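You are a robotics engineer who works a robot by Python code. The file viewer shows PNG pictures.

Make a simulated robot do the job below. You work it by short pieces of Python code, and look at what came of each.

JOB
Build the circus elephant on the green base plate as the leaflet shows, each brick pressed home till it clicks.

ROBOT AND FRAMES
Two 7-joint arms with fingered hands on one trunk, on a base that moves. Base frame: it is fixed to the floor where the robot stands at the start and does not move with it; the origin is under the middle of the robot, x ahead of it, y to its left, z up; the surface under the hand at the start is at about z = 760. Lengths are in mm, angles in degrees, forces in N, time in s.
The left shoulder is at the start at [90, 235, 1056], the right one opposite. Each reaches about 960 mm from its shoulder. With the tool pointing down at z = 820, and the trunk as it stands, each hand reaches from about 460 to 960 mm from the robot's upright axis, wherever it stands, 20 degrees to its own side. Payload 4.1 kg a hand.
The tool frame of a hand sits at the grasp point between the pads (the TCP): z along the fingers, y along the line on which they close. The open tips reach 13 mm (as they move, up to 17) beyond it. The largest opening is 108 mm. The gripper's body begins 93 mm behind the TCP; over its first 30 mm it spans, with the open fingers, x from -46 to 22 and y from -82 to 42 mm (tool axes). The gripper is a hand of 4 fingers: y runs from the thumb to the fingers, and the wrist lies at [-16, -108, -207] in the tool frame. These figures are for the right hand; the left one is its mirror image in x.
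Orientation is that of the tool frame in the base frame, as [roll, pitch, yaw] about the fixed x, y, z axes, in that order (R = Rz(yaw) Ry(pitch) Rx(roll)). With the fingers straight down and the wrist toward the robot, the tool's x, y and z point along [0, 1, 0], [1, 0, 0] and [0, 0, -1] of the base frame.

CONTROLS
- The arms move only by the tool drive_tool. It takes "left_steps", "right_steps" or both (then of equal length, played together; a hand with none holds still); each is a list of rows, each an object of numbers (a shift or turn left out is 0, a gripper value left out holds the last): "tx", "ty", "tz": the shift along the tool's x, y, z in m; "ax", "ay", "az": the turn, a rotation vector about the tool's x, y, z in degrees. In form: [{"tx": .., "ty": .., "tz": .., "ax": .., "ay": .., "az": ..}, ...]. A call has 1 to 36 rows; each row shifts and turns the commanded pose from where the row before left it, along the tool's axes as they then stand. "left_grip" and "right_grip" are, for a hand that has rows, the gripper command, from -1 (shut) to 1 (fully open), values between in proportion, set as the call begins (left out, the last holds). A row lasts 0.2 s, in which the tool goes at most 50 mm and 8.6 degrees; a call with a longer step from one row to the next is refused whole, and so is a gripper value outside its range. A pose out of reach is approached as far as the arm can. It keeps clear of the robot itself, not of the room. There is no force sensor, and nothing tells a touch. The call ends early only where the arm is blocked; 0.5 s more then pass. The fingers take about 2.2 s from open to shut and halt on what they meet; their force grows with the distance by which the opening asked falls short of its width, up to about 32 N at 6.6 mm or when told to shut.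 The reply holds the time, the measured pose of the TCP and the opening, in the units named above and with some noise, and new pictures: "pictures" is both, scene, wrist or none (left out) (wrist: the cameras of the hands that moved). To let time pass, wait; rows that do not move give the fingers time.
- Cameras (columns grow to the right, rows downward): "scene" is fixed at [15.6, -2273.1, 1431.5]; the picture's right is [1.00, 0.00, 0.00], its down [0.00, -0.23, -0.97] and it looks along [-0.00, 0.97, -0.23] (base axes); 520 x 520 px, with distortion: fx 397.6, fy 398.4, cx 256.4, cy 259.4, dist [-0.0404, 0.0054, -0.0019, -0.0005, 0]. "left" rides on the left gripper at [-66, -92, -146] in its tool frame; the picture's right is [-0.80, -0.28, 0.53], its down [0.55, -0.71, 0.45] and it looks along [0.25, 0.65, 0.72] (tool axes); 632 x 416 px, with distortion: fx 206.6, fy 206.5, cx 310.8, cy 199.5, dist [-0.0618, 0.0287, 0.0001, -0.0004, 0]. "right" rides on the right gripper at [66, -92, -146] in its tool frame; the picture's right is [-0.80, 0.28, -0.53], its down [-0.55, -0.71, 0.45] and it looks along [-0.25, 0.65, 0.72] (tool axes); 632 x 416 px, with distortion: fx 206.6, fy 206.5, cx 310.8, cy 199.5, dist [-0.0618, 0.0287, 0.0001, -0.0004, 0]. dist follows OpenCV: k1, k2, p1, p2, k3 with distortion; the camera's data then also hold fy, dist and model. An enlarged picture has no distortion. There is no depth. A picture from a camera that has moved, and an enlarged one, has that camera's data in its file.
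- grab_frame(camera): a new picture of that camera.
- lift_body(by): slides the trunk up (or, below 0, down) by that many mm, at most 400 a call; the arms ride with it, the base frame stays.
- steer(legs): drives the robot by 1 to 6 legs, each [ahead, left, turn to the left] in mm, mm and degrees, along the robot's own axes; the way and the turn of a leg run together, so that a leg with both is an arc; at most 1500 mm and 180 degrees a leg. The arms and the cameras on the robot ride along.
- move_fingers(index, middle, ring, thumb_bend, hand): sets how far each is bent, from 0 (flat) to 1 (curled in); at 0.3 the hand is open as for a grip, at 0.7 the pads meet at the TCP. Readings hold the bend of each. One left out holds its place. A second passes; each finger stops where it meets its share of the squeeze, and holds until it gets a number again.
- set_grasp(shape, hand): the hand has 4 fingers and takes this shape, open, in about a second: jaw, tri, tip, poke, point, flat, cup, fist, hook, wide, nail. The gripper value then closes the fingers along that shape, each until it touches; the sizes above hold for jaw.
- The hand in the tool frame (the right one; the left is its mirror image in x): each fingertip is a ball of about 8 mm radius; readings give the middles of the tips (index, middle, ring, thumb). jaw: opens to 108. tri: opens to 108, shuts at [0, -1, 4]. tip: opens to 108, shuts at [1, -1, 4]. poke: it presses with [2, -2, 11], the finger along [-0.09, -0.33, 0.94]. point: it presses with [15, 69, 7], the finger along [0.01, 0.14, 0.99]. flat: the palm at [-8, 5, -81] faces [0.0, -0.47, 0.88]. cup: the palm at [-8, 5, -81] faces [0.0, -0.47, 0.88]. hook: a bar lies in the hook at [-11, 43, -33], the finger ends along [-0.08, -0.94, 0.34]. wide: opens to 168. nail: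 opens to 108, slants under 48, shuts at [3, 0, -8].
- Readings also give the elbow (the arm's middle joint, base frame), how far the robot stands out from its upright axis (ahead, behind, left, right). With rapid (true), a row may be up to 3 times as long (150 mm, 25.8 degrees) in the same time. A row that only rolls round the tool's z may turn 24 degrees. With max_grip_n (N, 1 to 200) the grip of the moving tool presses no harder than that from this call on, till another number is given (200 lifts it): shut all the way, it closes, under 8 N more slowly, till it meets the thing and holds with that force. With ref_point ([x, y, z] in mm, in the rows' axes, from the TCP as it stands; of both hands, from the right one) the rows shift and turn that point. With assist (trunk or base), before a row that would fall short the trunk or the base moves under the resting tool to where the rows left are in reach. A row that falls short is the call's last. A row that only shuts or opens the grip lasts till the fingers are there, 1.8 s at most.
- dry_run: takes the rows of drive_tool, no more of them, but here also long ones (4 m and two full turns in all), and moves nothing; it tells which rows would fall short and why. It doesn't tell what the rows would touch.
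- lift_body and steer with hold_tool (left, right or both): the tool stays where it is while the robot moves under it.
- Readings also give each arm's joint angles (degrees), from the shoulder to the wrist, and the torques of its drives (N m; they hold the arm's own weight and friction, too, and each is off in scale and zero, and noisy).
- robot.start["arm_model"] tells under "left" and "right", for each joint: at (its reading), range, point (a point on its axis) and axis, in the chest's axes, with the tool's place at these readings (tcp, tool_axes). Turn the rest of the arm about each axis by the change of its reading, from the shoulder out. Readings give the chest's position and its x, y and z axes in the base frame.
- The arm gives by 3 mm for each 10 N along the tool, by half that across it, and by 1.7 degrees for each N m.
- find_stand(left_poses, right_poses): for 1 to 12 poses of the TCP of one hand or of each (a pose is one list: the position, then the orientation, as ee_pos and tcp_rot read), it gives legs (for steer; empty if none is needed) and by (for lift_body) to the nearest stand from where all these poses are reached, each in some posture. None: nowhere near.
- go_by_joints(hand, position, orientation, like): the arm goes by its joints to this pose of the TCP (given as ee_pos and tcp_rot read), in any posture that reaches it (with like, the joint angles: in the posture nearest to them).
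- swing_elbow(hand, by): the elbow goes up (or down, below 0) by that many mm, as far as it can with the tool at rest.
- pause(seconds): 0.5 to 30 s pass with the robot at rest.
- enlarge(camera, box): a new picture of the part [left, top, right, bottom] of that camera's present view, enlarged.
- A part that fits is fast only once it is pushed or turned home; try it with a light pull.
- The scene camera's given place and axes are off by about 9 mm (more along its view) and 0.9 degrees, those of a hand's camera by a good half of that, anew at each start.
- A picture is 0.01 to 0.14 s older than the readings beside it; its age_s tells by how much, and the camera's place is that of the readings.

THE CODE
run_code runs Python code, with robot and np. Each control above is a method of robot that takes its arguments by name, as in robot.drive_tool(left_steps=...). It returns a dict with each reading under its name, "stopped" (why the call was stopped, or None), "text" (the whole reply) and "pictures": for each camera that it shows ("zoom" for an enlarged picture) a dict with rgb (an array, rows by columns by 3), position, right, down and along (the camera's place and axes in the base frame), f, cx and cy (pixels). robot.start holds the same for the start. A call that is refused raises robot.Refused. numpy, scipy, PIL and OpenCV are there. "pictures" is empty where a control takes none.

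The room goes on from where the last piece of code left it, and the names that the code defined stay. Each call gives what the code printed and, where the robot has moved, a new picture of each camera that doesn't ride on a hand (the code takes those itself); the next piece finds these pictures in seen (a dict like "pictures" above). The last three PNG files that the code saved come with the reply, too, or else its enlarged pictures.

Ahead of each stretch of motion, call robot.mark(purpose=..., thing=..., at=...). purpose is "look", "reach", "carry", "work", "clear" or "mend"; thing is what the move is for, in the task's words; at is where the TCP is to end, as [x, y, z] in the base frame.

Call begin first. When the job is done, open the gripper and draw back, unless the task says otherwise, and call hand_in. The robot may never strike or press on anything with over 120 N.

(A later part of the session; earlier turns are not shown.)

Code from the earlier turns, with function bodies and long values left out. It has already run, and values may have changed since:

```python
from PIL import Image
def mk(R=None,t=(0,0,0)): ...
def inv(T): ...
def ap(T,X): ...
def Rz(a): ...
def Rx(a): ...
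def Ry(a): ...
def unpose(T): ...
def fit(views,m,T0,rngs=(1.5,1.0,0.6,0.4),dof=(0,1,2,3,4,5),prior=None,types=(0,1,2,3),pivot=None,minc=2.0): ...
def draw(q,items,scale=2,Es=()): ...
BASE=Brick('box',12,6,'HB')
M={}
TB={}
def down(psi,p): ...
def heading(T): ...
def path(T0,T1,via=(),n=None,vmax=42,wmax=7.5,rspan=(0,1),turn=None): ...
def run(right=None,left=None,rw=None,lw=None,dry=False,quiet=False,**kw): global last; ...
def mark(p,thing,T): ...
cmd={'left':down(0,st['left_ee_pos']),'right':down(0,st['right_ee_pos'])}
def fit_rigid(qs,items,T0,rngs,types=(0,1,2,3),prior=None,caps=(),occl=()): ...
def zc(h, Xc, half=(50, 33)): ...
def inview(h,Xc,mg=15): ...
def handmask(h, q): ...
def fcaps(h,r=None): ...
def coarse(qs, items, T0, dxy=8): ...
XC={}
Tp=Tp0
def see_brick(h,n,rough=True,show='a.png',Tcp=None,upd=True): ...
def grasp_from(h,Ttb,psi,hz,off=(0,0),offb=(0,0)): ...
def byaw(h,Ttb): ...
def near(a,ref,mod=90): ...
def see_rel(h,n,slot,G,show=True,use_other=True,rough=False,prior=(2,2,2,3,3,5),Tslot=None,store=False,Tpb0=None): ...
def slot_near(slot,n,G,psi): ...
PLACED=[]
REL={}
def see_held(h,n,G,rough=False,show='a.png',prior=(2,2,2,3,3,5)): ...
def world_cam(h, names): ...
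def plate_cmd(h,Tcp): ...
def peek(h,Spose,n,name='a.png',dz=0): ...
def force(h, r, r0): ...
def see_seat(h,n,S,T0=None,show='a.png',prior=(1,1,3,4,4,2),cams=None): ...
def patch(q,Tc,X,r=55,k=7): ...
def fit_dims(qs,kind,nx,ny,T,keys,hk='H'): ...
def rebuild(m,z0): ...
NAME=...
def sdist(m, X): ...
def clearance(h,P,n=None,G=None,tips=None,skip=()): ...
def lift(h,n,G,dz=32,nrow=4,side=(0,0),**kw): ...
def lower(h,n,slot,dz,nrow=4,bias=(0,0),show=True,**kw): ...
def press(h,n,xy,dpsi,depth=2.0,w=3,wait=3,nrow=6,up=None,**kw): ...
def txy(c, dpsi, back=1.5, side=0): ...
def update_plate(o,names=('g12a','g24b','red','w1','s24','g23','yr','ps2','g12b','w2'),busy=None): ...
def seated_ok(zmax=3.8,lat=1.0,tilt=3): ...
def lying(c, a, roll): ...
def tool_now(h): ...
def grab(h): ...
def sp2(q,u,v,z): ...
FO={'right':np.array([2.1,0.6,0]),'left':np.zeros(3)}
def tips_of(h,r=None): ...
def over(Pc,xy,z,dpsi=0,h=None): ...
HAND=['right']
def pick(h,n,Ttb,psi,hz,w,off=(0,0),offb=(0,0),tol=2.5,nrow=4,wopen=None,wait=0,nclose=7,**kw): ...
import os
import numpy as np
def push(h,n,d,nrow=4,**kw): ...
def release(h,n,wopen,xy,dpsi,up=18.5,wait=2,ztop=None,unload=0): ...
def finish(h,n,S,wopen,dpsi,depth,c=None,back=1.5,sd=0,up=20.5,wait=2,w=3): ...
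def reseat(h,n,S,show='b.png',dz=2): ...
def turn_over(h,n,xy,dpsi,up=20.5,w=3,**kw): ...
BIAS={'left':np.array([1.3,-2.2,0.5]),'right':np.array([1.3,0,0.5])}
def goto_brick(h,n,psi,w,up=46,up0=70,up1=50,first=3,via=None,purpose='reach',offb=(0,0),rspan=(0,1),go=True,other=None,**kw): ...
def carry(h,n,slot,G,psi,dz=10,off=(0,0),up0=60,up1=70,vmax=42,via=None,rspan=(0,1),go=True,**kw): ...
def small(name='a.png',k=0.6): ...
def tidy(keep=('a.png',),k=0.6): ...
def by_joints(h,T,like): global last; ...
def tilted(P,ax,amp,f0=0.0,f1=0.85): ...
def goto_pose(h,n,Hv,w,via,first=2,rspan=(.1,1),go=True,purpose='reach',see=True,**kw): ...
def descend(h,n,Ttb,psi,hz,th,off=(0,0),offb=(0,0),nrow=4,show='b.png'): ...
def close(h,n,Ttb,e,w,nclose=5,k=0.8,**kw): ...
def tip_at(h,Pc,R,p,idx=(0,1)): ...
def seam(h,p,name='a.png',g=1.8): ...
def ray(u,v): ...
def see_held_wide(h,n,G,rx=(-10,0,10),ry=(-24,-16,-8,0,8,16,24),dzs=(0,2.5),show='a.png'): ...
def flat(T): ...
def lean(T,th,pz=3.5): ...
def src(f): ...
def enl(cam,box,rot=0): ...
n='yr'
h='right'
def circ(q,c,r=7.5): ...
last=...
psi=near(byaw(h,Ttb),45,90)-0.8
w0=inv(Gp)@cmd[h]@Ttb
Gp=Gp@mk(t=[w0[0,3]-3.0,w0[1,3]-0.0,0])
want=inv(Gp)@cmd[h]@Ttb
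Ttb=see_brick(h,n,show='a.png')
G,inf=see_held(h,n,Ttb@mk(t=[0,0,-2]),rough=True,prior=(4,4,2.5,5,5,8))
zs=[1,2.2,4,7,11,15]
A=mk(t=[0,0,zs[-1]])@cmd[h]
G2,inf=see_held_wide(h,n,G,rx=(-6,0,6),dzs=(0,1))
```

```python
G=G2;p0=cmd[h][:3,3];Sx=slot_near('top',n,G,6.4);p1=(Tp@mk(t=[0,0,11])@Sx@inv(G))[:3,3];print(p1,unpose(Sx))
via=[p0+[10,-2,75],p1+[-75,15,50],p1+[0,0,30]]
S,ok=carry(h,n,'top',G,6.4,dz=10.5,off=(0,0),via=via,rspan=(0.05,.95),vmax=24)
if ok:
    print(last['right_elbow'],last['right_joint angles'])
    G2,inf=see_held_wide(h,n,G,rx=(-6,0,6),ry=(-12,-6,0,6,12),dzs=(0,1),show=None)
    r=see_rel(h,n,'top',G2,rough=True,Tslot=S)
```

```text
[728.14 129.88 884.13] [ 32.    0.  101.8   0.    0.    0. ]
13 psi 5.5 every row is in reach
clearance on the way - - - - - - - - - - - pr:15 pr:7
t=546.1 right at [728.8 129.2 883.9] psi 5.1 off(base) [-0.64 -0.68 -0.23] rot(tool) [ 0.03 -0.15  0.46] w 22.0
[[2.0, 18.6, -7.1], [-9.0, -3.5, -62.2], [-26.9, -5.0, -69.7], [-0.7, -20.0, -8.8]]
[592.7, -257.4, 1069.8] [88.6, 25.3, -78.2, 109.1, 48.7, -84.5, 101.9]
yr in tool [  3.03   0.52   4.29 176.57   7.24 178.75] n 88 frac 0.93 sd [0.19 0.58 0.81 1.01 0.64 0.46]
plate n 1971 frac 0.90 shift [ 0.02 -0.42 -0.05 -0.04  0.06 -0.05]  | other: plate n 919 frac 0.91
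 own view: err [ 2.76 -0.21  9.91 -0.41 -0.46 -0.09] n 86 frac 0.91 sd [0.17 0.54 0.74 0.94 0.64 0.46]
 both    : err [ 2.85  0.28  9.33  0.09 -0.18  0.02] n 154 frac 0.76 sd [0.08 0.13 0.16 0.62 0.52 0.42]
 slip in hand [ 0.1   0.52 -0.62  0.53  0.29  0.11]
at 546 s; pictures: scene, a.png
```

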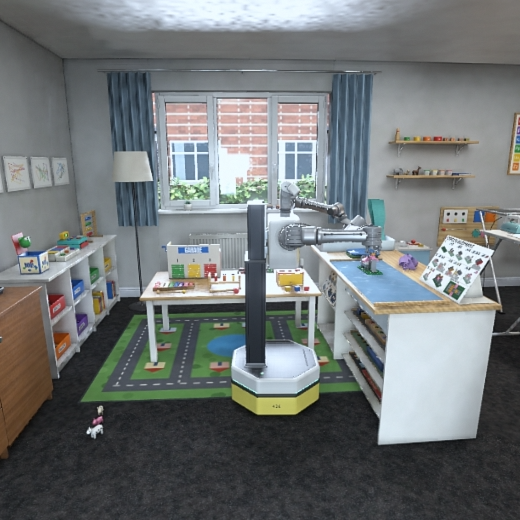

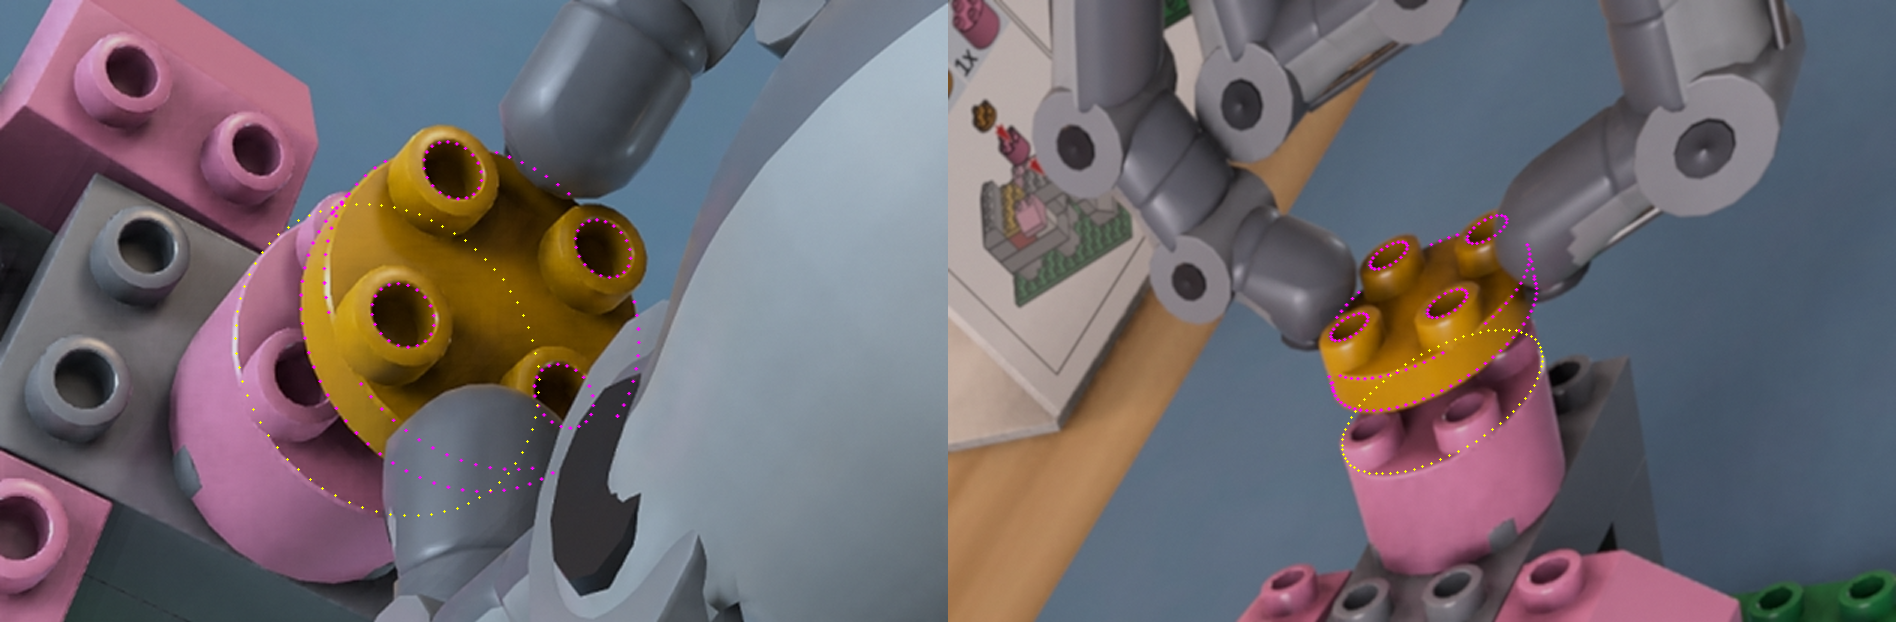

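```python
r=lower(h,n,'top',1.5,nrow=5,rough=True)
```

```text
t=547.6 right at [728.1 131.8 877.2] psi 5.1 off(base) [-0.74 -0.89  0.9 ] rot(tool) [-0.25 -0.32  0.32] w 21.8
[[2.0, 18.6, -7.1], [-9.0, -3.5, -62.2], [-26.9, -5.0, -69.7], [-0.7, -20.0, -8.8]]
plate n 1857 frac 0.91 shift [ 0.04 -0.53  0.3   0.05  0.04  0.03]  | other: plate n 925 frac 0.92
 own view: err [-0.14 -0.31  3.41  0.07  0.18  0.12] n 89 frac 0.94 sd [0.17 0.53 0.73 0.92 0.59 0.44]
 both    : err [-0.12 -0.18  3.26  0.23  0.32  0.17] n 161 frac 0.79 sd [0.07 0.12 0.15 0.62 0.49 0.41]
 slip in hand [-0.11  0.04  0.21  0.07  0.46  0.23]
at 548 s; pictures: scene, a.png
```

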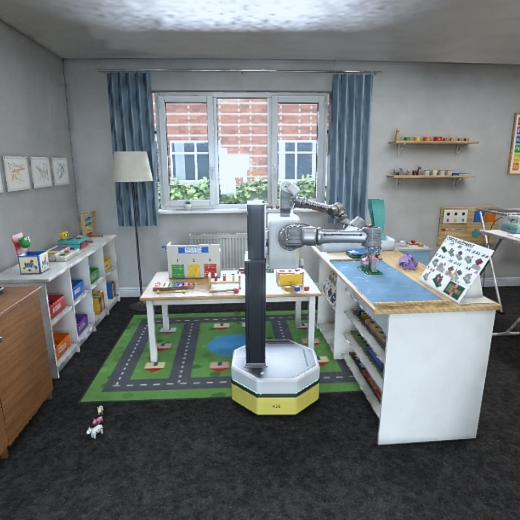

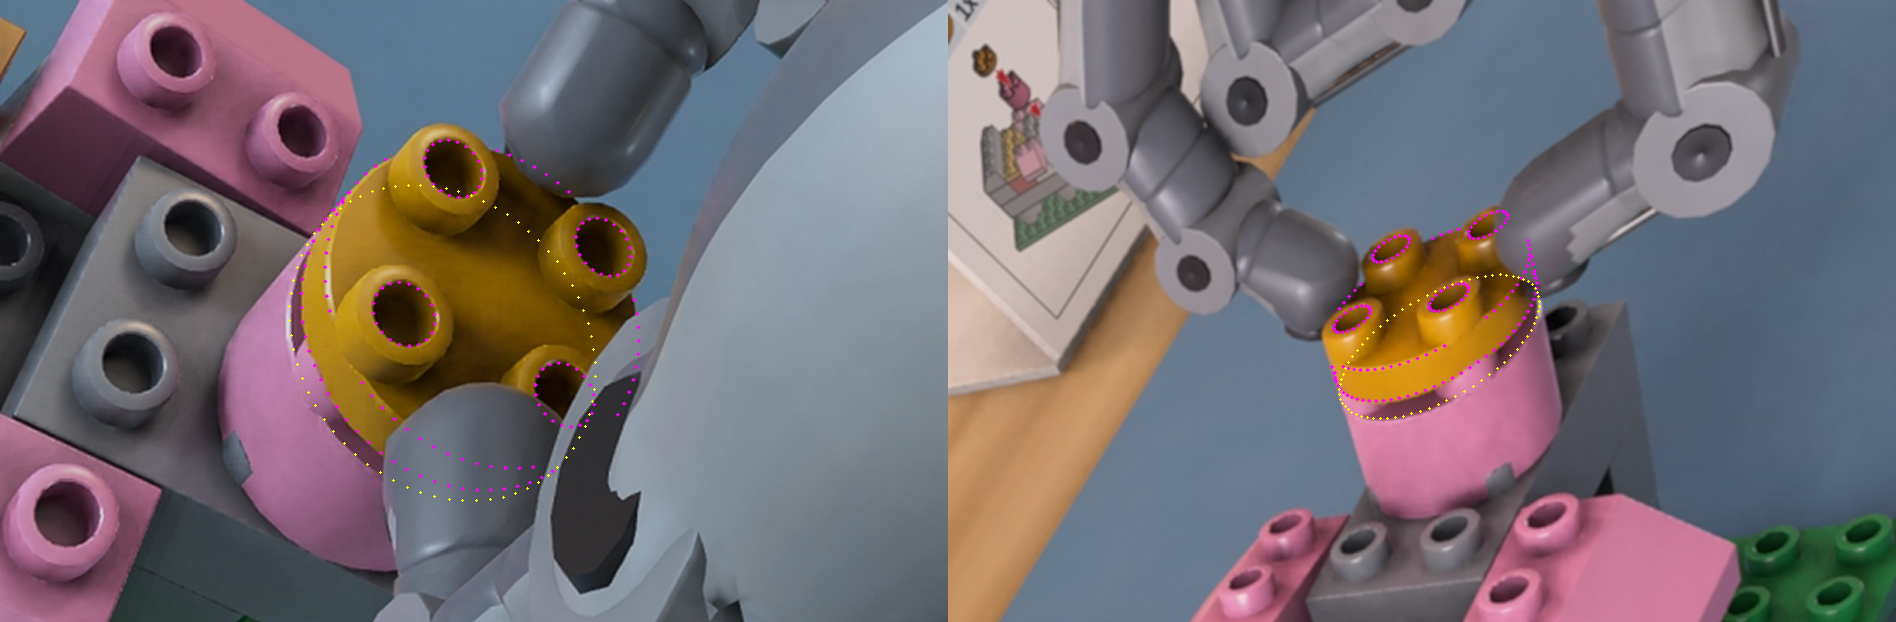

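```python
Pc=tool_now(h)@XC[h]@REL['Tc'];zt=S[2,3]+6.4+4.2;xy=txy(S[:3,3],0,1.0,0)
A=over(Pc,xy,zt+22.5,0,h);A1=over(Pc,xy,zt-3.5,0,h);p0=cmd[h][:3,3]
P=[cmd[h]]*2+path(cmd[h],A,[np.r_[p0[:2],A[2,3]]]*3,n=5,rspan=(.35,1))
t=run(right=P+path(A,A1,n=5),dry=True).split('\n')[0];print(t)
if t.startswith('every'):
    mark('work',NAME[n]+': press home',A)
    run(right=P,rw=42,max_grip_n=30)
    last=robot.set_grasp(shape='tri',hand='right');print(last['right_fingertips'])
    T=see_seat(h,n,S,mk(t=[0,0,3])@S,show='a.png');e=unpose(mk(t=-S[:3,3])@T@mk(S[:3,:3].T))
```

```text
every row is in reach
t=550.6 right at [726.2 131.4 901.6] psi 5.9 off(base) [-1.4  -1.24 -1.02] rot(tool) [-0.1   0.3   0.55] w 42.1
[[9.1, 60.0, 4.1], [-10.2, 56.3, 4.3], [-26.6, -6.3, -60.0], [-7.5, -60.3, 2.4]]
  right plate n 1456 frac 0.94 shift [-0.52  0.29  0.11  0.03  0.07 -0.  ]
  left plate n 1285 frac 0.89 shift [-0.64  0.86 -1.36 -0.02  0.06  0.01]
yr seat err [-0.04 -0.16  3.09 -0.19  0.48  0.02] n 267 frac 0.82 sd [0.08 0.09 0.13 0.44 0.43 0.36]
at 552 s; pictures: scene, a.png
```

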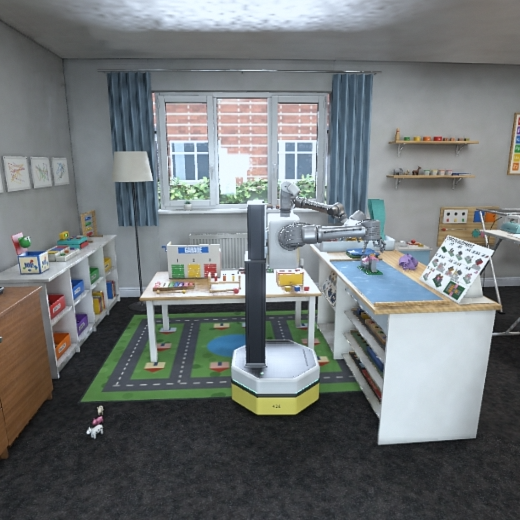

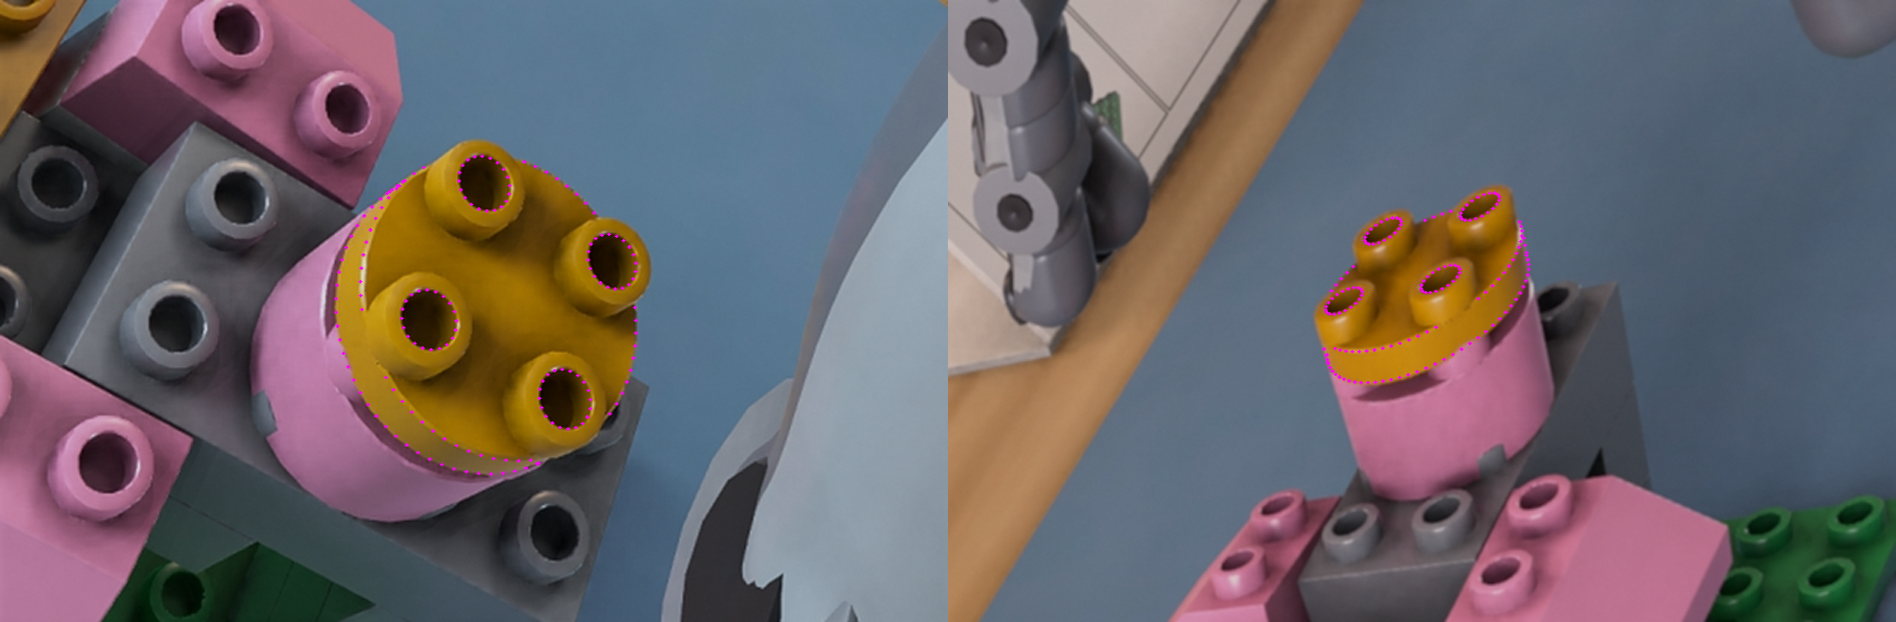

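```python
REL.update(Pc=plate_cmd(h,REL['Tc']),zt=zt)
press(h,n,xy,0,depth=4.0,w=3,wait=10,max_grip_n=30)
T=see_seat(h,n,S)
```

```text
t=558.7 right at [730.5 134.  891.8] psi 6.4 off(base) [ 1.19 -0.07 14.58] rot(tool) [-1.    0.39  0.62] w 2.1
[[9.1, 5.9, 3.3], [-9.3, 7.4, 2.0], [-26.6, -6.3, -60.0], [-0.9, -11.4, 4.2]] F [ -4.3    0.65 -28.96]
  right plate n 1374 frac 0.94 shift [-1.66  0.76  0.35 -0.02  0.03  0.01]
  left plate n 1298 frac 0.89 shift [-0.41  1.32 -1.05  0.03  0.08 -0.  ]
yr seat err [-0.06 -0.   -0.5  -0.31  2.67 -0.63] n 70 frac 0.61 sd [0.17 0.21 0.46 1.5  1.35 1.27]
at 559 s; pictures: scene, a.png
```

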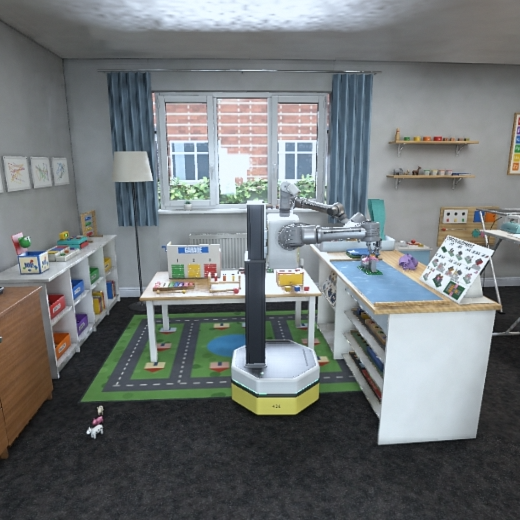

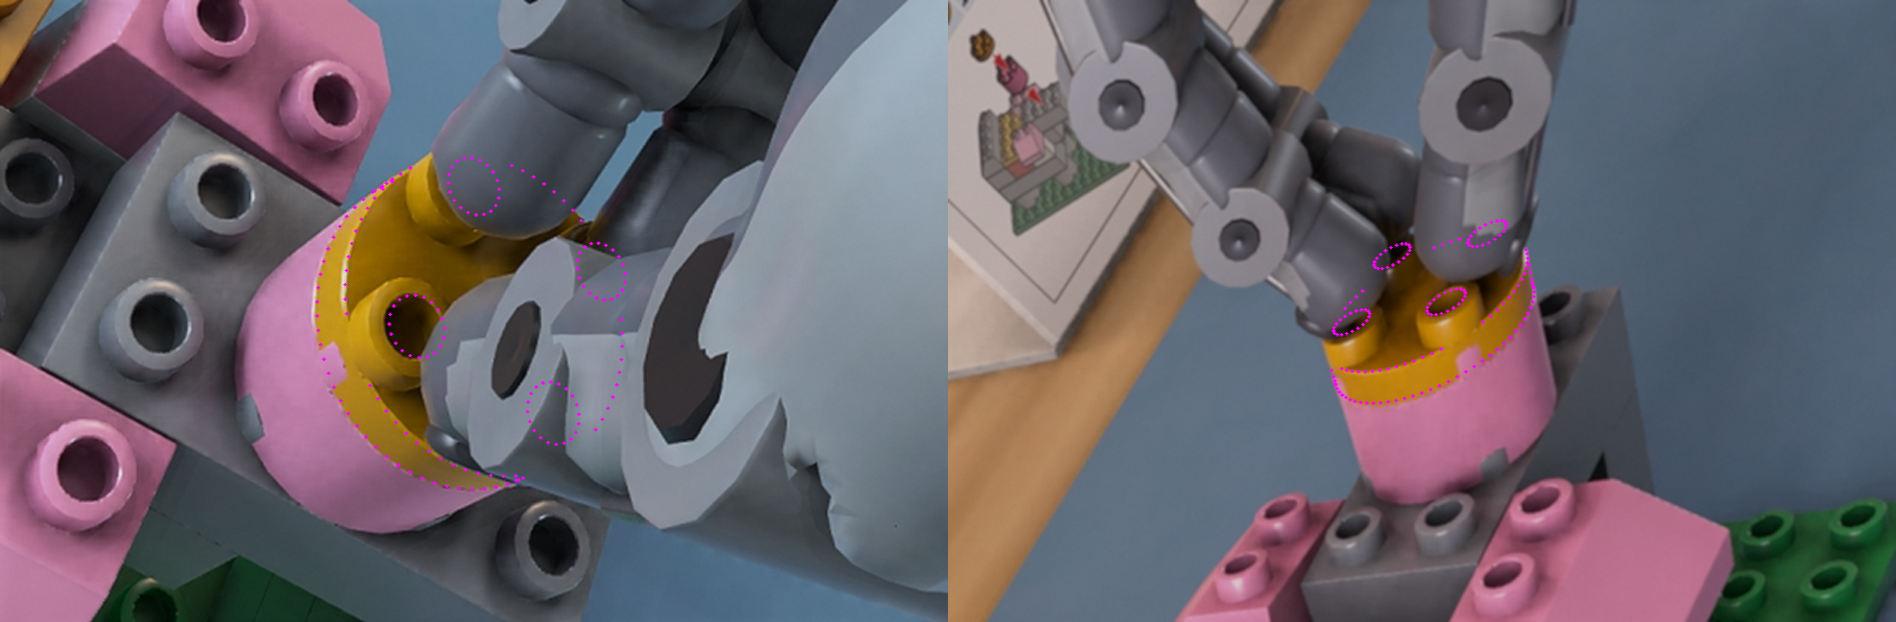

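```python
PLACED.append(n);TB[n]=S
WR=down(55,[670,-90,905]);p0=cmd[h][:3,3]
P=path(cmd[h],WR,[p0+[0,0,65],p0+[0,0,65],p0+[-5,-25,75]],rspan=(.2,1))
t=run(right=P,dry=True).split('\n')[0];print(len(P),t,clearance(h,P));print(np.round(np.array([np.r_[T[:3,3],heading(T)] for T in P]),0))
if t.startswith('every'):
    mark('clear','circus elephant',WR)
    run(right=P[:2],quiet=True);run(right=P[2:],rw=108)
    ims=[]
    for cam in ('right','left'):
        grab(cam);Tc0=inv(tool_now(cam)@XC[cam])@Tp
        ims.append(zc(cam,ap(Tc0,[0,0,50]),(125,82))['rgb'])
    Image.fromarray(np.hstack(ims)).resize((1896,622)).save('a.png')
```

```text
10 every row is in reach tip-yr:-8 tip-yr:12 - - - - - - - -
[[729. 134. 893.   7.]
 [729. 132. 924.   7.]
 [722. 105. 939.  12.]
 [714.  73. 937.  19.]
 [705.  41. 933.  26.]
 [697.  10. 927.  33.]
 [689. -22. 920.  40.]
 [680. -53. 914.  47.]
 [673. -78. 908.  52.]
 [670. -90. 905.  55.]]
t=561.7 right at [667.3 -90.2 904.7] psi 54.8 off(base) [-2.7 -0.2 -0.3] rot(tool) [-0.2 -0.2  0.2] w 104.5
at 562 s; pictures: scene, a.png
```

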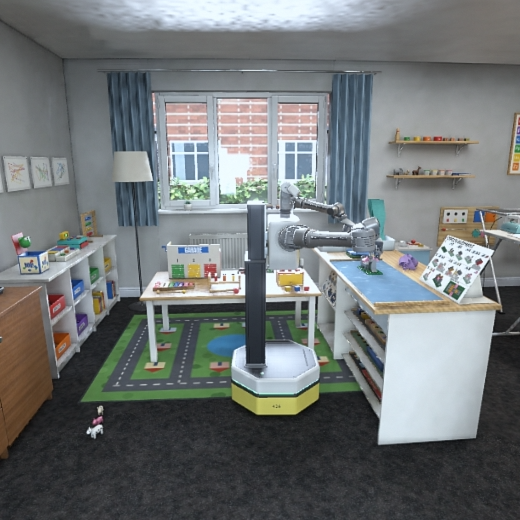

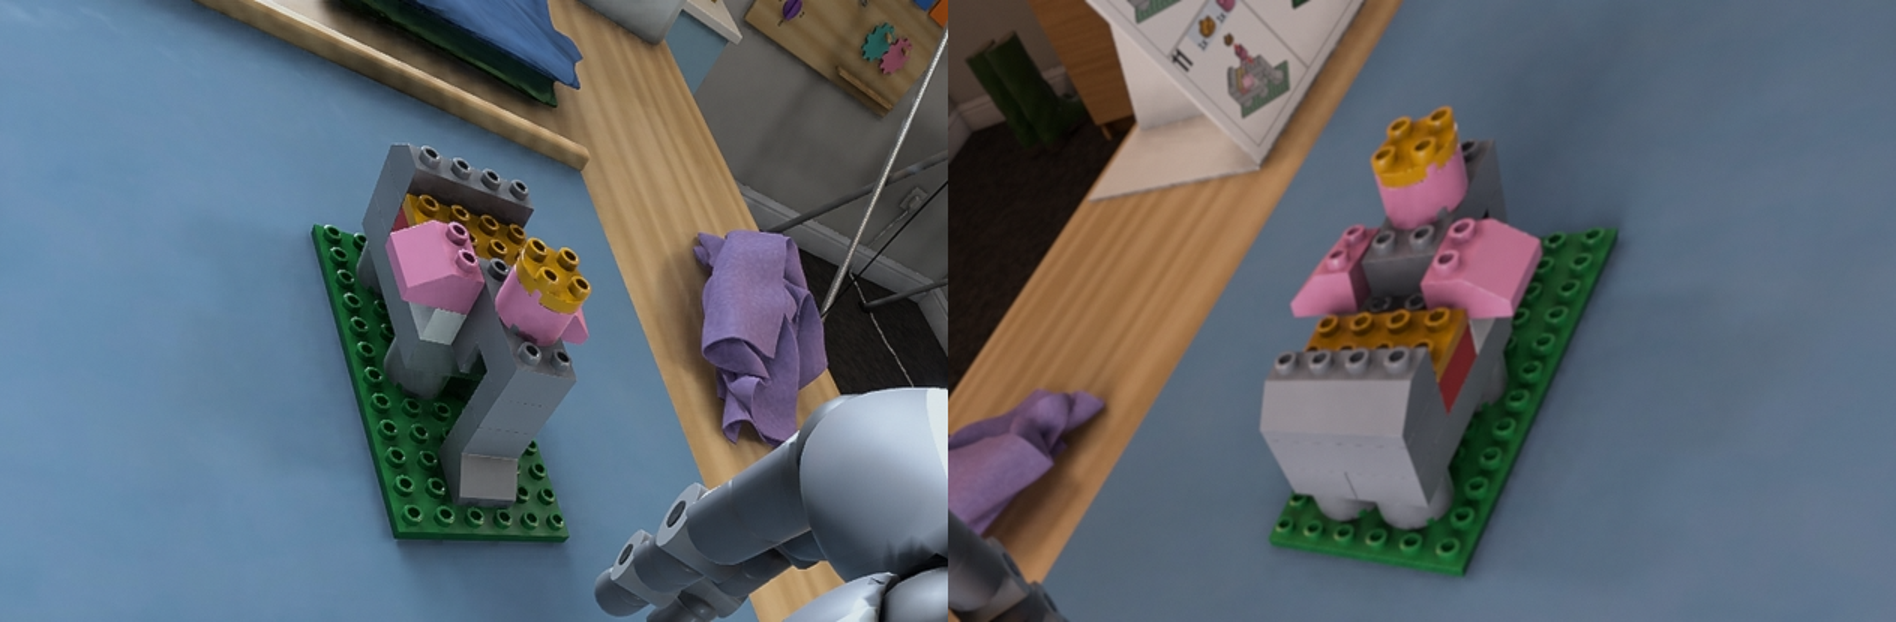

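```python
for k in ('yr','pr','ps1','ps2','s22','g24a','s24'):
    try: see_seat('right',k,TB[k],show=None)
    except Exception as ex_: print(k,ex_)
def view(cam,p,half=(34,22),g=1.5):
    Tc0=inv(tool_now(cam)@XC[cam])@Tp
    return np.clip(zc(cam,ap(Tc0,p),half)['rgb'].astype(float)*g,0,255).astype(np.uint8)
R=[view('right',p) for p in ([70,-5,15],[60,-5,58],[32,-8,98],[0,-32,55],[5,-30,18],[-50,-32,45])]
Image.fromarray(np.vstack([np.hstack(R[:3]),np.hstack(R[3:])])).save('a.png')
L=[view('left',p,g=1.3) for p in ([-80,0,55],[-70,0,15],[32,0,98],[-8,-32,62],[-8,32,70],[-40,-32,45])]
Image.fromarray(np.vstack([np.hstack(L[:3]),np.hstack(L[3:])])).save('b.png')
```

```text
right plate n 1947 frac 0.99 shift [-1.98 -0.47 -0.29 -0.13  0.07  0.02]
  left plate n 1303 frac 0.90 shift [-0.24  2.12 -0.99  0.11  0.11  0.16]
yr seat err [-0.03 -0.13 -0.05 -0.06  0.05  0.39] n 247 frac 0.83 sd [0.12 0.11 0.08 0.47 0.48 0.64]
  right plate n 2088 frac 0.98 shift [-1.98 -0.46 -0.29 -0.11  0.06  0.01]
  left plate n 1310 frac 0.90 shift [-0.24  2.13 -0.99  0.11  0.11  0.16]
pr seat err [ 0.13 -0.22  0.6  -0.3  -0.02 -0.  ] n 109 frac 0.66 sd [0.13 0.15 0.16 0.56 0.55 2.  ]
  right plate n 2088 frac 0.98 shift [-1.98 -0.46 -0.29 -0.11  0.06  0.01]
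  left plate n 1298 frac 0.93 shift [-0.26  2.13 -0.98  0.11  0.11  0.16]
ps1 seat err [-0.08  0.41  0.23  1.97  0.88 -0.14] n 36 frac 0.19 sd [0.55 0.44 0.5  0.84 1.86 1.67]
  right plate n 2012 frac 0.98 shift [-1.99 -0.47 -0.29 -0.11  0.06  0.01]
  left plate n 1225 frac 0.89 shift [-0.25  2.14 -0.98  0.12  0.11  0.16]
ps2 seat err [ 0.14  0.04 -0.12  0.55  0.31  0.31] n 313 frac 0.81 sd [0.1  0.11 0.08 0.47 0.41 0.31]
  right plate n 2076 frac 0.98 shift [-1.99 -0.47 -0.3  -0.11  0.06  0.01]
  left plate n 1305 frac 0.90 shift [-0.24  2.13 -0.99  0.11  0.11  0.16]
s22 seat err [ 0.09  0.02 -0.14 -0.27  0.43 -0.03] n 119 frac 0.86 sd [0.55 0.64 0.82 1.29 0.87 0.62]
  right plate n 1940 frac 0.99 shift [-1.99 -0.46 -0.29 -0.1   0.06  0.01]
  left plate n 1265 frac 0.89 shift [-0.26  2.12 -0.97  0.11  0.11  0.16]
g24a seat err [-0.12 -0.16 -0.04 -0.17  0.06  0.27] n 447 frac 0.73 sd [0.09 0.08 0.08 0.31 0.18 0.19]
  right plate n 2002 frac 0.98 shift [-1.99 -0.46 -0.29 -0.11  0.06  0.01]
  left plate n 1116 frac 0.89 shift [-0.24  2.13 -0.98  0.13  0.09  0.15]
s24 seat err [ 0.08 -0.06  0.12 -0.02  0.21 -0.01] n 576 frac 0.77 sd [0.07 0.07 0.09 0.41 0.15 0.18]
at 562 s; pictures: a.png, b.png
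```

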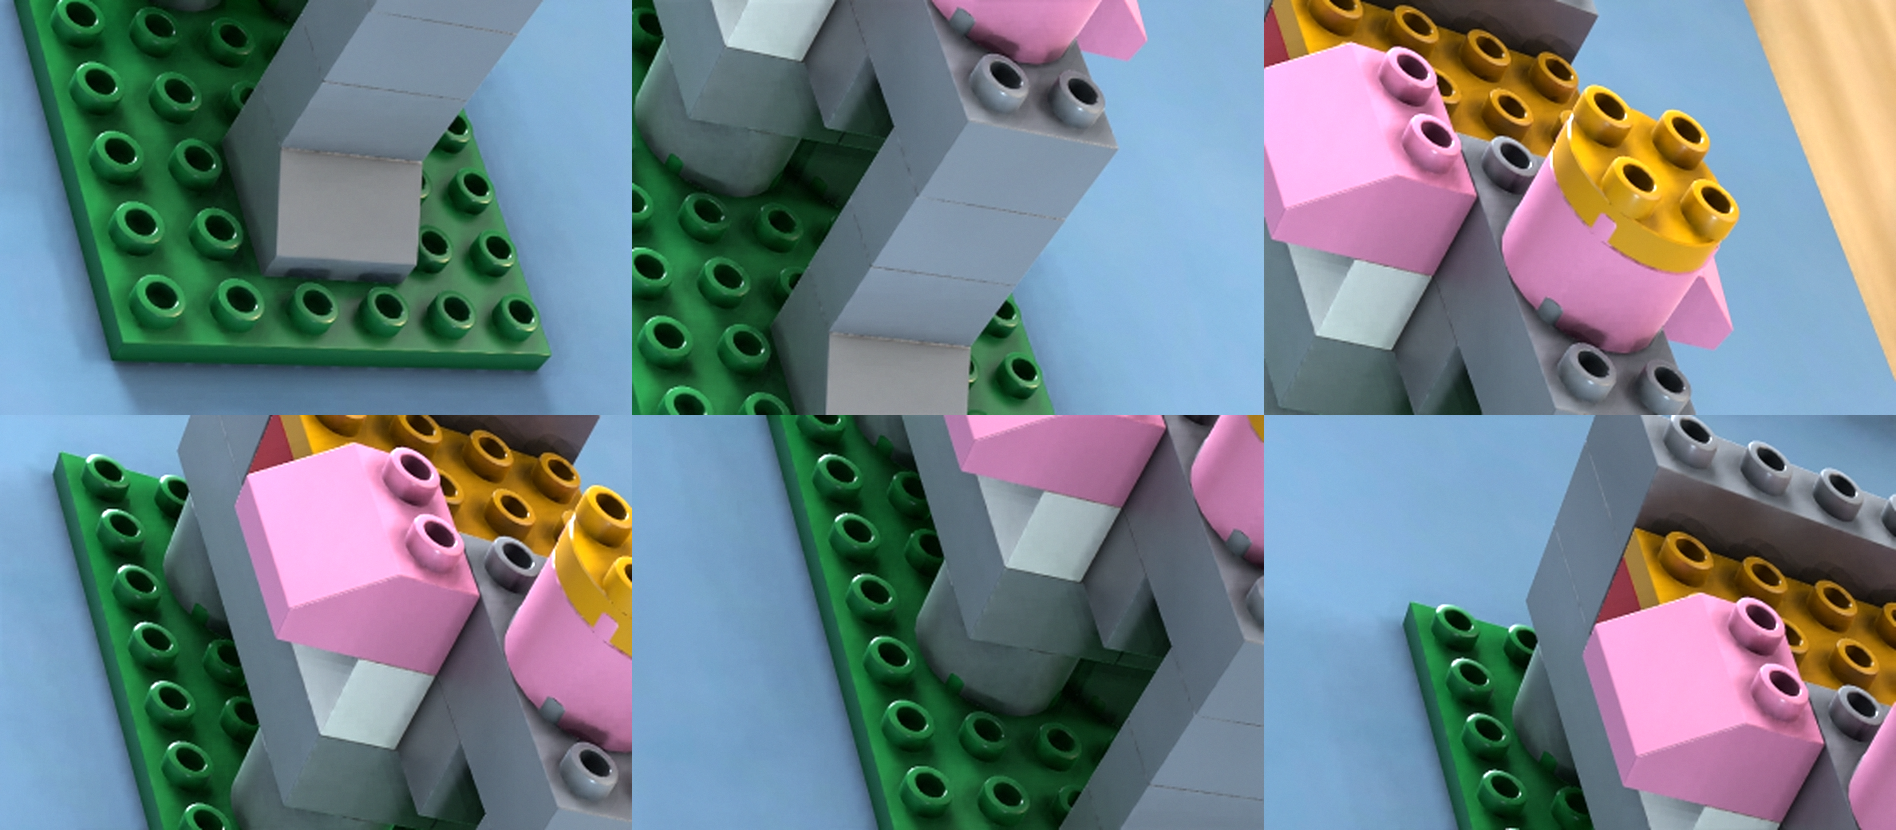

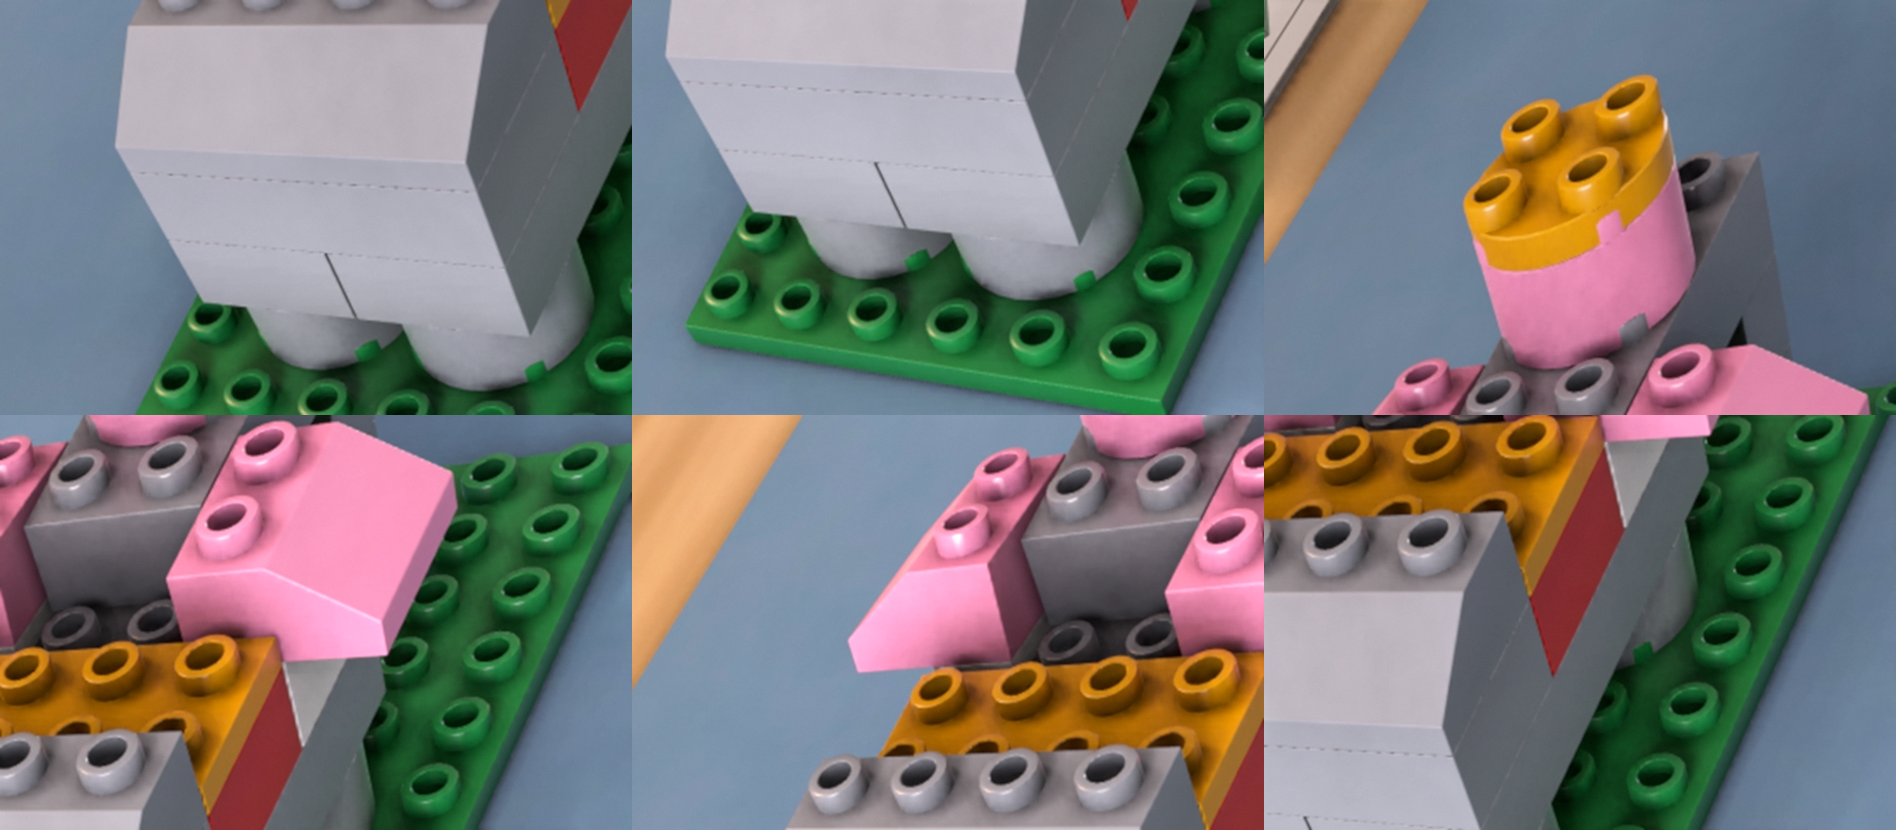

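```python
cam='left';grab(cam);Tc0=inv(tool_now(cam)@XC[cam])@Tp
items=[(BASE,np.eye(4))]+[(M[k],TB[k]) for k in PLACED if k!='ps1']
qs=[zc(cam,ap(Tc0,s),(50,33)) for s in ([-60,0,10],[0,0,60],[30,0,80],[-60,0,70])]
Tc,inf=fit_rigid(qs,items,coarse(qs,items,Tc0,5),(2,1.2,.7,.4),types=(0,),prior=[4,4,4,.4,.4,1],caps=[],occl=[(M['ps1'],Tc0@TB['ps1'])]);print(inf['n'],inf['frac'])
q=zc(cam,ap(Tc,[-5,28,75]),(24,16))
T,inf=fit([dict(q=q,Tc=Tc,caps=[],others=[(mm,Tc@T_) for mm,T_ in items[1:]])],M['ps1'],TB['ps1'],(1.5,1,.6,.4),prior=(.3,.3,3,4,4,1))
print(unpose(mk(t=-TB['ps1'][:3,3])@T@mk(TB['ps1'][:3,:3].T)),inf['n'],inf['frac'],inf['sd'])
Image.fromarray(draw(q,[(M['ps1'],Tc@TB['ps1'],(0,255,255))],2)).save('a.png');os.remove('b.png')
print(last['left_width'],last['right_width'],len(PLACED),PLACED)
```

```text
1631 0.9251276233692569
[ 0.03  0.61 -0.24  1.87 -0.07 -0.12] 24 0.1568627450980392 [0.27 0.22 0.27 0.45 1.02 0.83]
105.6 104.5 21 ['r2', 'r3', 'r4', 'r1', 'b26a', 'b26b', 's22', 'g12a', 'g24b', 'red', 'g12b', 'g23', 'w1', 'w2', 's24', 'yp', 'g24a', 'ps1', 'ps2', 'pr', 'yr']
at 562 s; pictures: a.png
```

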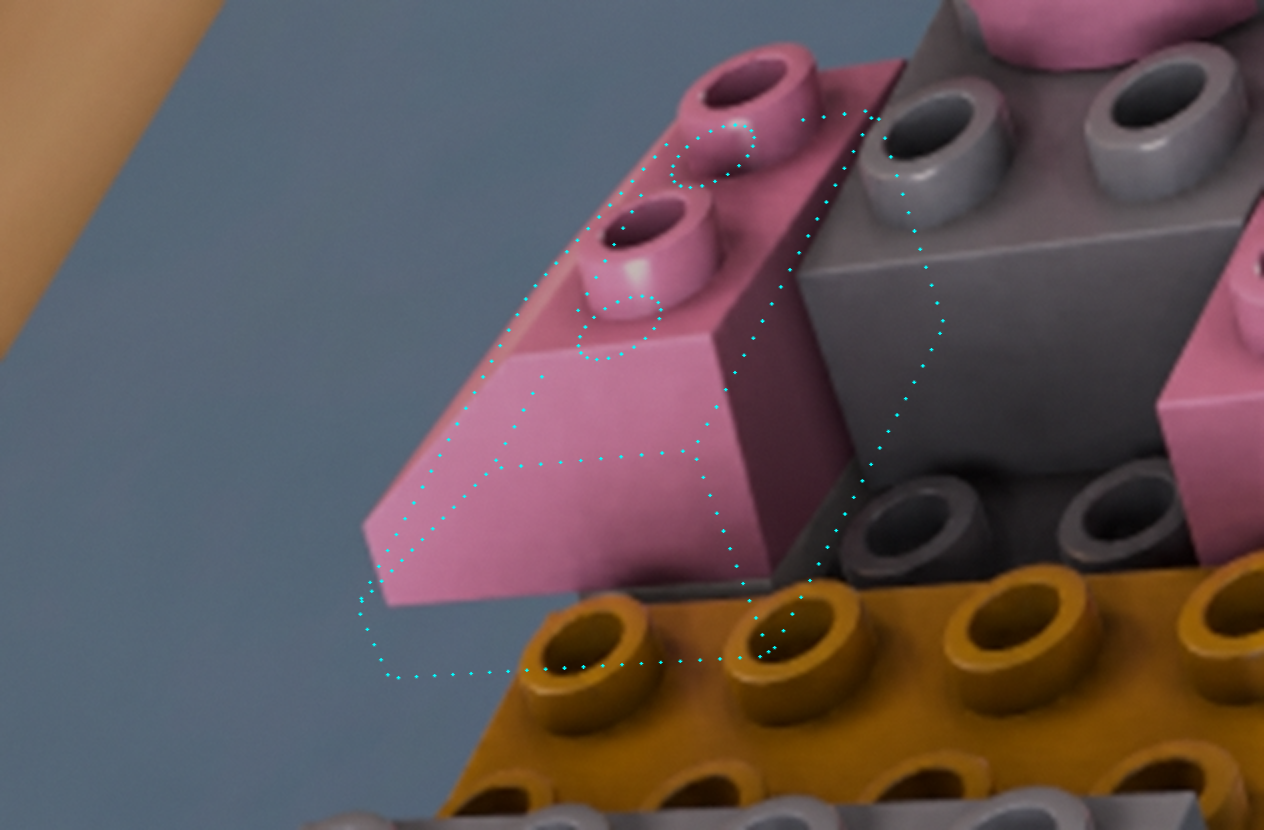

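```python
def plate_from(cam,skip='ps1'):
    grab(cam);Tc0=inv(tool_now(cam)@XC[cam])@Tp
    items=[(BASE,np.eye(4))]+[(M[k],TB[k]) for k in PLACED if k!=skip]
    qs=[handmask(cam,zc(cam,ap(Tc0,s),(50,33))) for s in ([-60,0,10],[0,0,60],[30,0,80],[60,0,10],[-60,0,70]) if inview(cam,ap(Tc0,s),-20)]
    Tc,inf=fit_rigid(qs,items,coarse(qs,items,Tc0,5),(2,1.2,.7,.4),types=(0,),prior=[4,4,4,.4,.4,1],caps=fcaps(cam),occl=[(M[skip],Tc0@TB[skip])]);print(cam,inf['n'],round(inf['frac'],2))
    return Tc,items
vs=[]
for cam in ('left','right'):
    Tc,items=plate_from(cam)
    vs.append(dict(q=zc(cam,ap(Tc,[0,30,78]),(26,17)),Tc=Tc,caps=[],others=[(mm,Tc@T_) for mm,T_ in items[1:]]))
m=M['ps1'];SA=TB['ps1'];c=[]
for dz in (2,4,6):
  for ry in (0,5,10,15):
    for rx in (-8,0,8):
      for dx in (0,3):
        T0=mk(t=SA[:3,3]+[dx,0,dz])@mk(Ry(ry)@Rx(rx))@mk(SA[:3,:3])
        T,inf=fit(vs,m,T0,(2.5,1.5,1,.6,.4),prior=(4,4,4,8,8,5));c.append((inf['n'],T,inf))
c.sort(key=lambda x:-x[0])
for nn,T,inf in c[:4]: print(nn,round(inf['frac'],2),unpose(mk(t=-SA[:3,3])@T@mk(SA[:3,:3].T)),inf['sd'])
T=c[0][1];TEA=T
Image.fromarray(np.hstack([draw(v['q'],[(m,v['Tc']@T,(0,255,255))],1.5) for v in vs])).save('a.png')
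```

```text
left 2119 0.92
right 2545 0.98
192 0.89 [ 2.69 -0.13  1.97 -0.46  8.95  0.41] [0.12 0.12 0.11 0.2  0.34 0.34]
192 0.89 [ 2.68 -0.13  1.96 -0.46  8.99  0.43] [0.13 0.13 0.11 0.2  0.33 0.33]
192 0.89 [ 2.68 -0.12  1.96 -0.46  9.    0.43] [0.13 0.13 0.1  0.2  0.33 0.33]
192 0.89 [ 2.69 -0.13  1.96 -0.46  8.95  0.41] [0.12 0.13 0.12 0.2  0.34 0.34]
at 562 s; pictures: a.png
```

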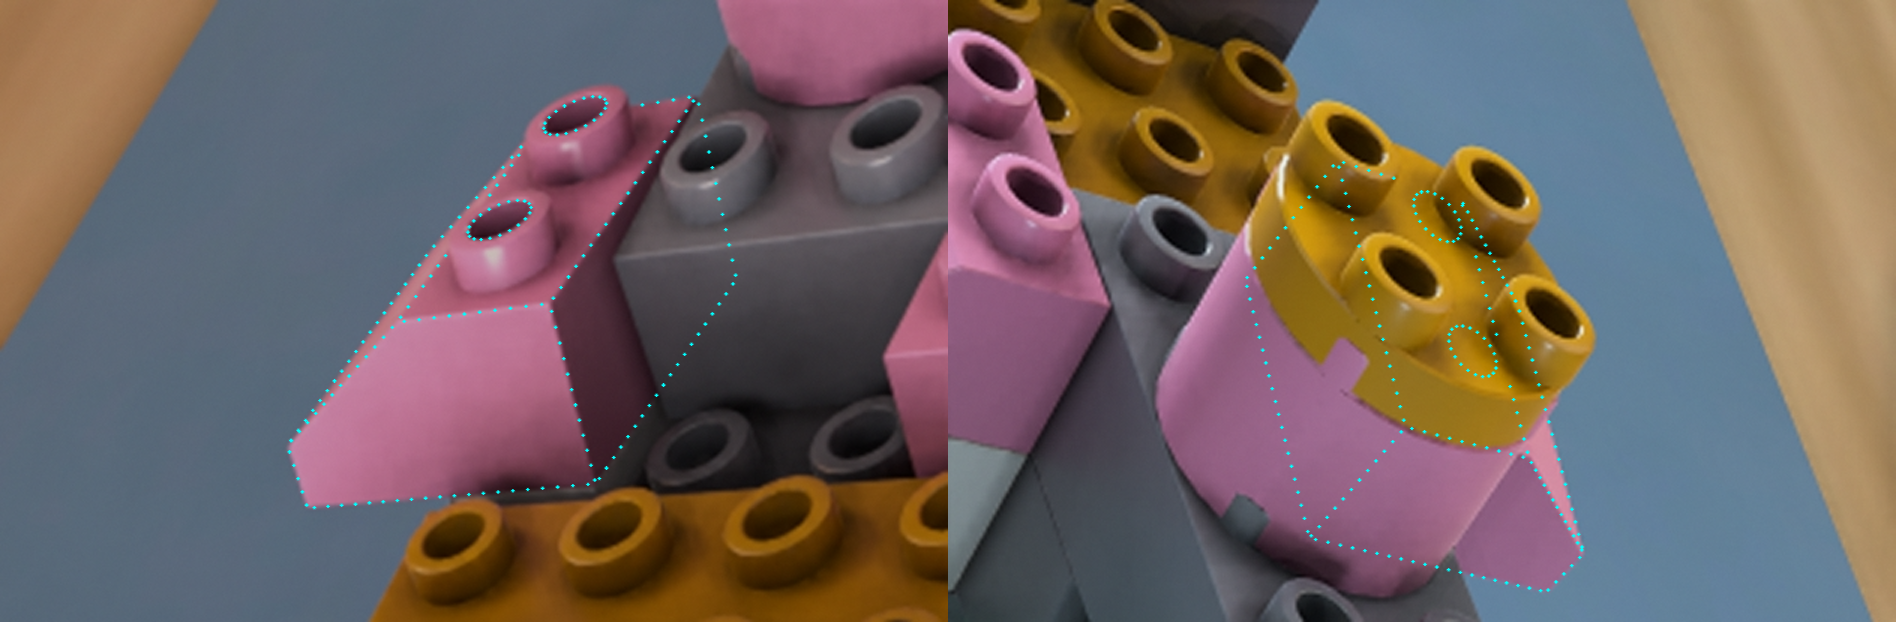

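```python
h='right';n='ps1';HAND[0]=h;PLACED.remove('ps1');S=SA.copy();TB[n]=TEA.copy()
R0=np.array([[0,1,0],[1,0,0],[0,0,-1.]]);pc=np.array([1.1,-0.4,3.8])
GB=mk(R0@Ry(10)@Rx(-2),[0,4.5,16.8])@mk(t=-pc)      # tool in brick
Tg=TEA@GB;print(np.round(unpose(Tg),1))
Hv=mk(t=BIAS[h])@Tp@mk(t=[0,6,24])@Tg;p0=cmd[h][:3,3];p1=Hv[:3,3];print(np.round(unpose(Hv),1))
P=path(cmd[h],Hv,[p0+[50,90,30],p1+[22,-30,55],p1+[8,0,40]],rspan=(0,.85),vmax=40)
Gc=Tp@Tg;Up=Tp@mk(t=[0,1,8])@SA@GB;Dn=Tp@mk(t=[0,0,1])@SA@GB
Pr=Tp@mk(Rz(180)@R0@Ry(10),[0,24,86.8+1])@mk(t=-pc)
Q=P+path(Hv,Gc,n=3)+path(Gc,Up,n=3)+path(Up,Dn,n=2)+path(Dn,mk(t=[0,0,25])@Dn,n=2)+path(mk(t=[0,0,25])@Dn,Pr,n=3)
print(len(P),len(Q),run(right=Q,dry=True).split('\n')[0])
tips=np.array([[0.4,30,4.7],[-2.5,-30,2.6]])
print(clearance(h,P+path(Hv,Gc,n=3),tips=tips+FO[h]))
print(np.round(np.array([np.r_[unpose(inv(Tp)@T)[:3],heading(T)] for T in P]),0))
```

```text
[  5.6  29.3  85.5 168.9 -10.3 -87.9]
[ 762.2  163.5  877.5  168.8  -10.3 -171.5]
10 23 every row is in reach
- - - - - - - - tip-yr:18 tip-yr:13 tip-ps1:11 tip-ps1:5 tip-ps1:5
[[236. -75. 142.  57.]
 [213. -60. 148.  62.]
 [184. -40. 153.  68.]
 [153. -21. 157.  74.]
 [123.  -3. 159.  80.]
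 [ 91.  14. 158.  85.]
 [ 59.  29. 155.  91.]
 [ 26.  40. 145.  96.]
 [  8.  39. 124.  96.]
 [  6.  37. 110.  96.]]
at 562 s; pictures: scene
```

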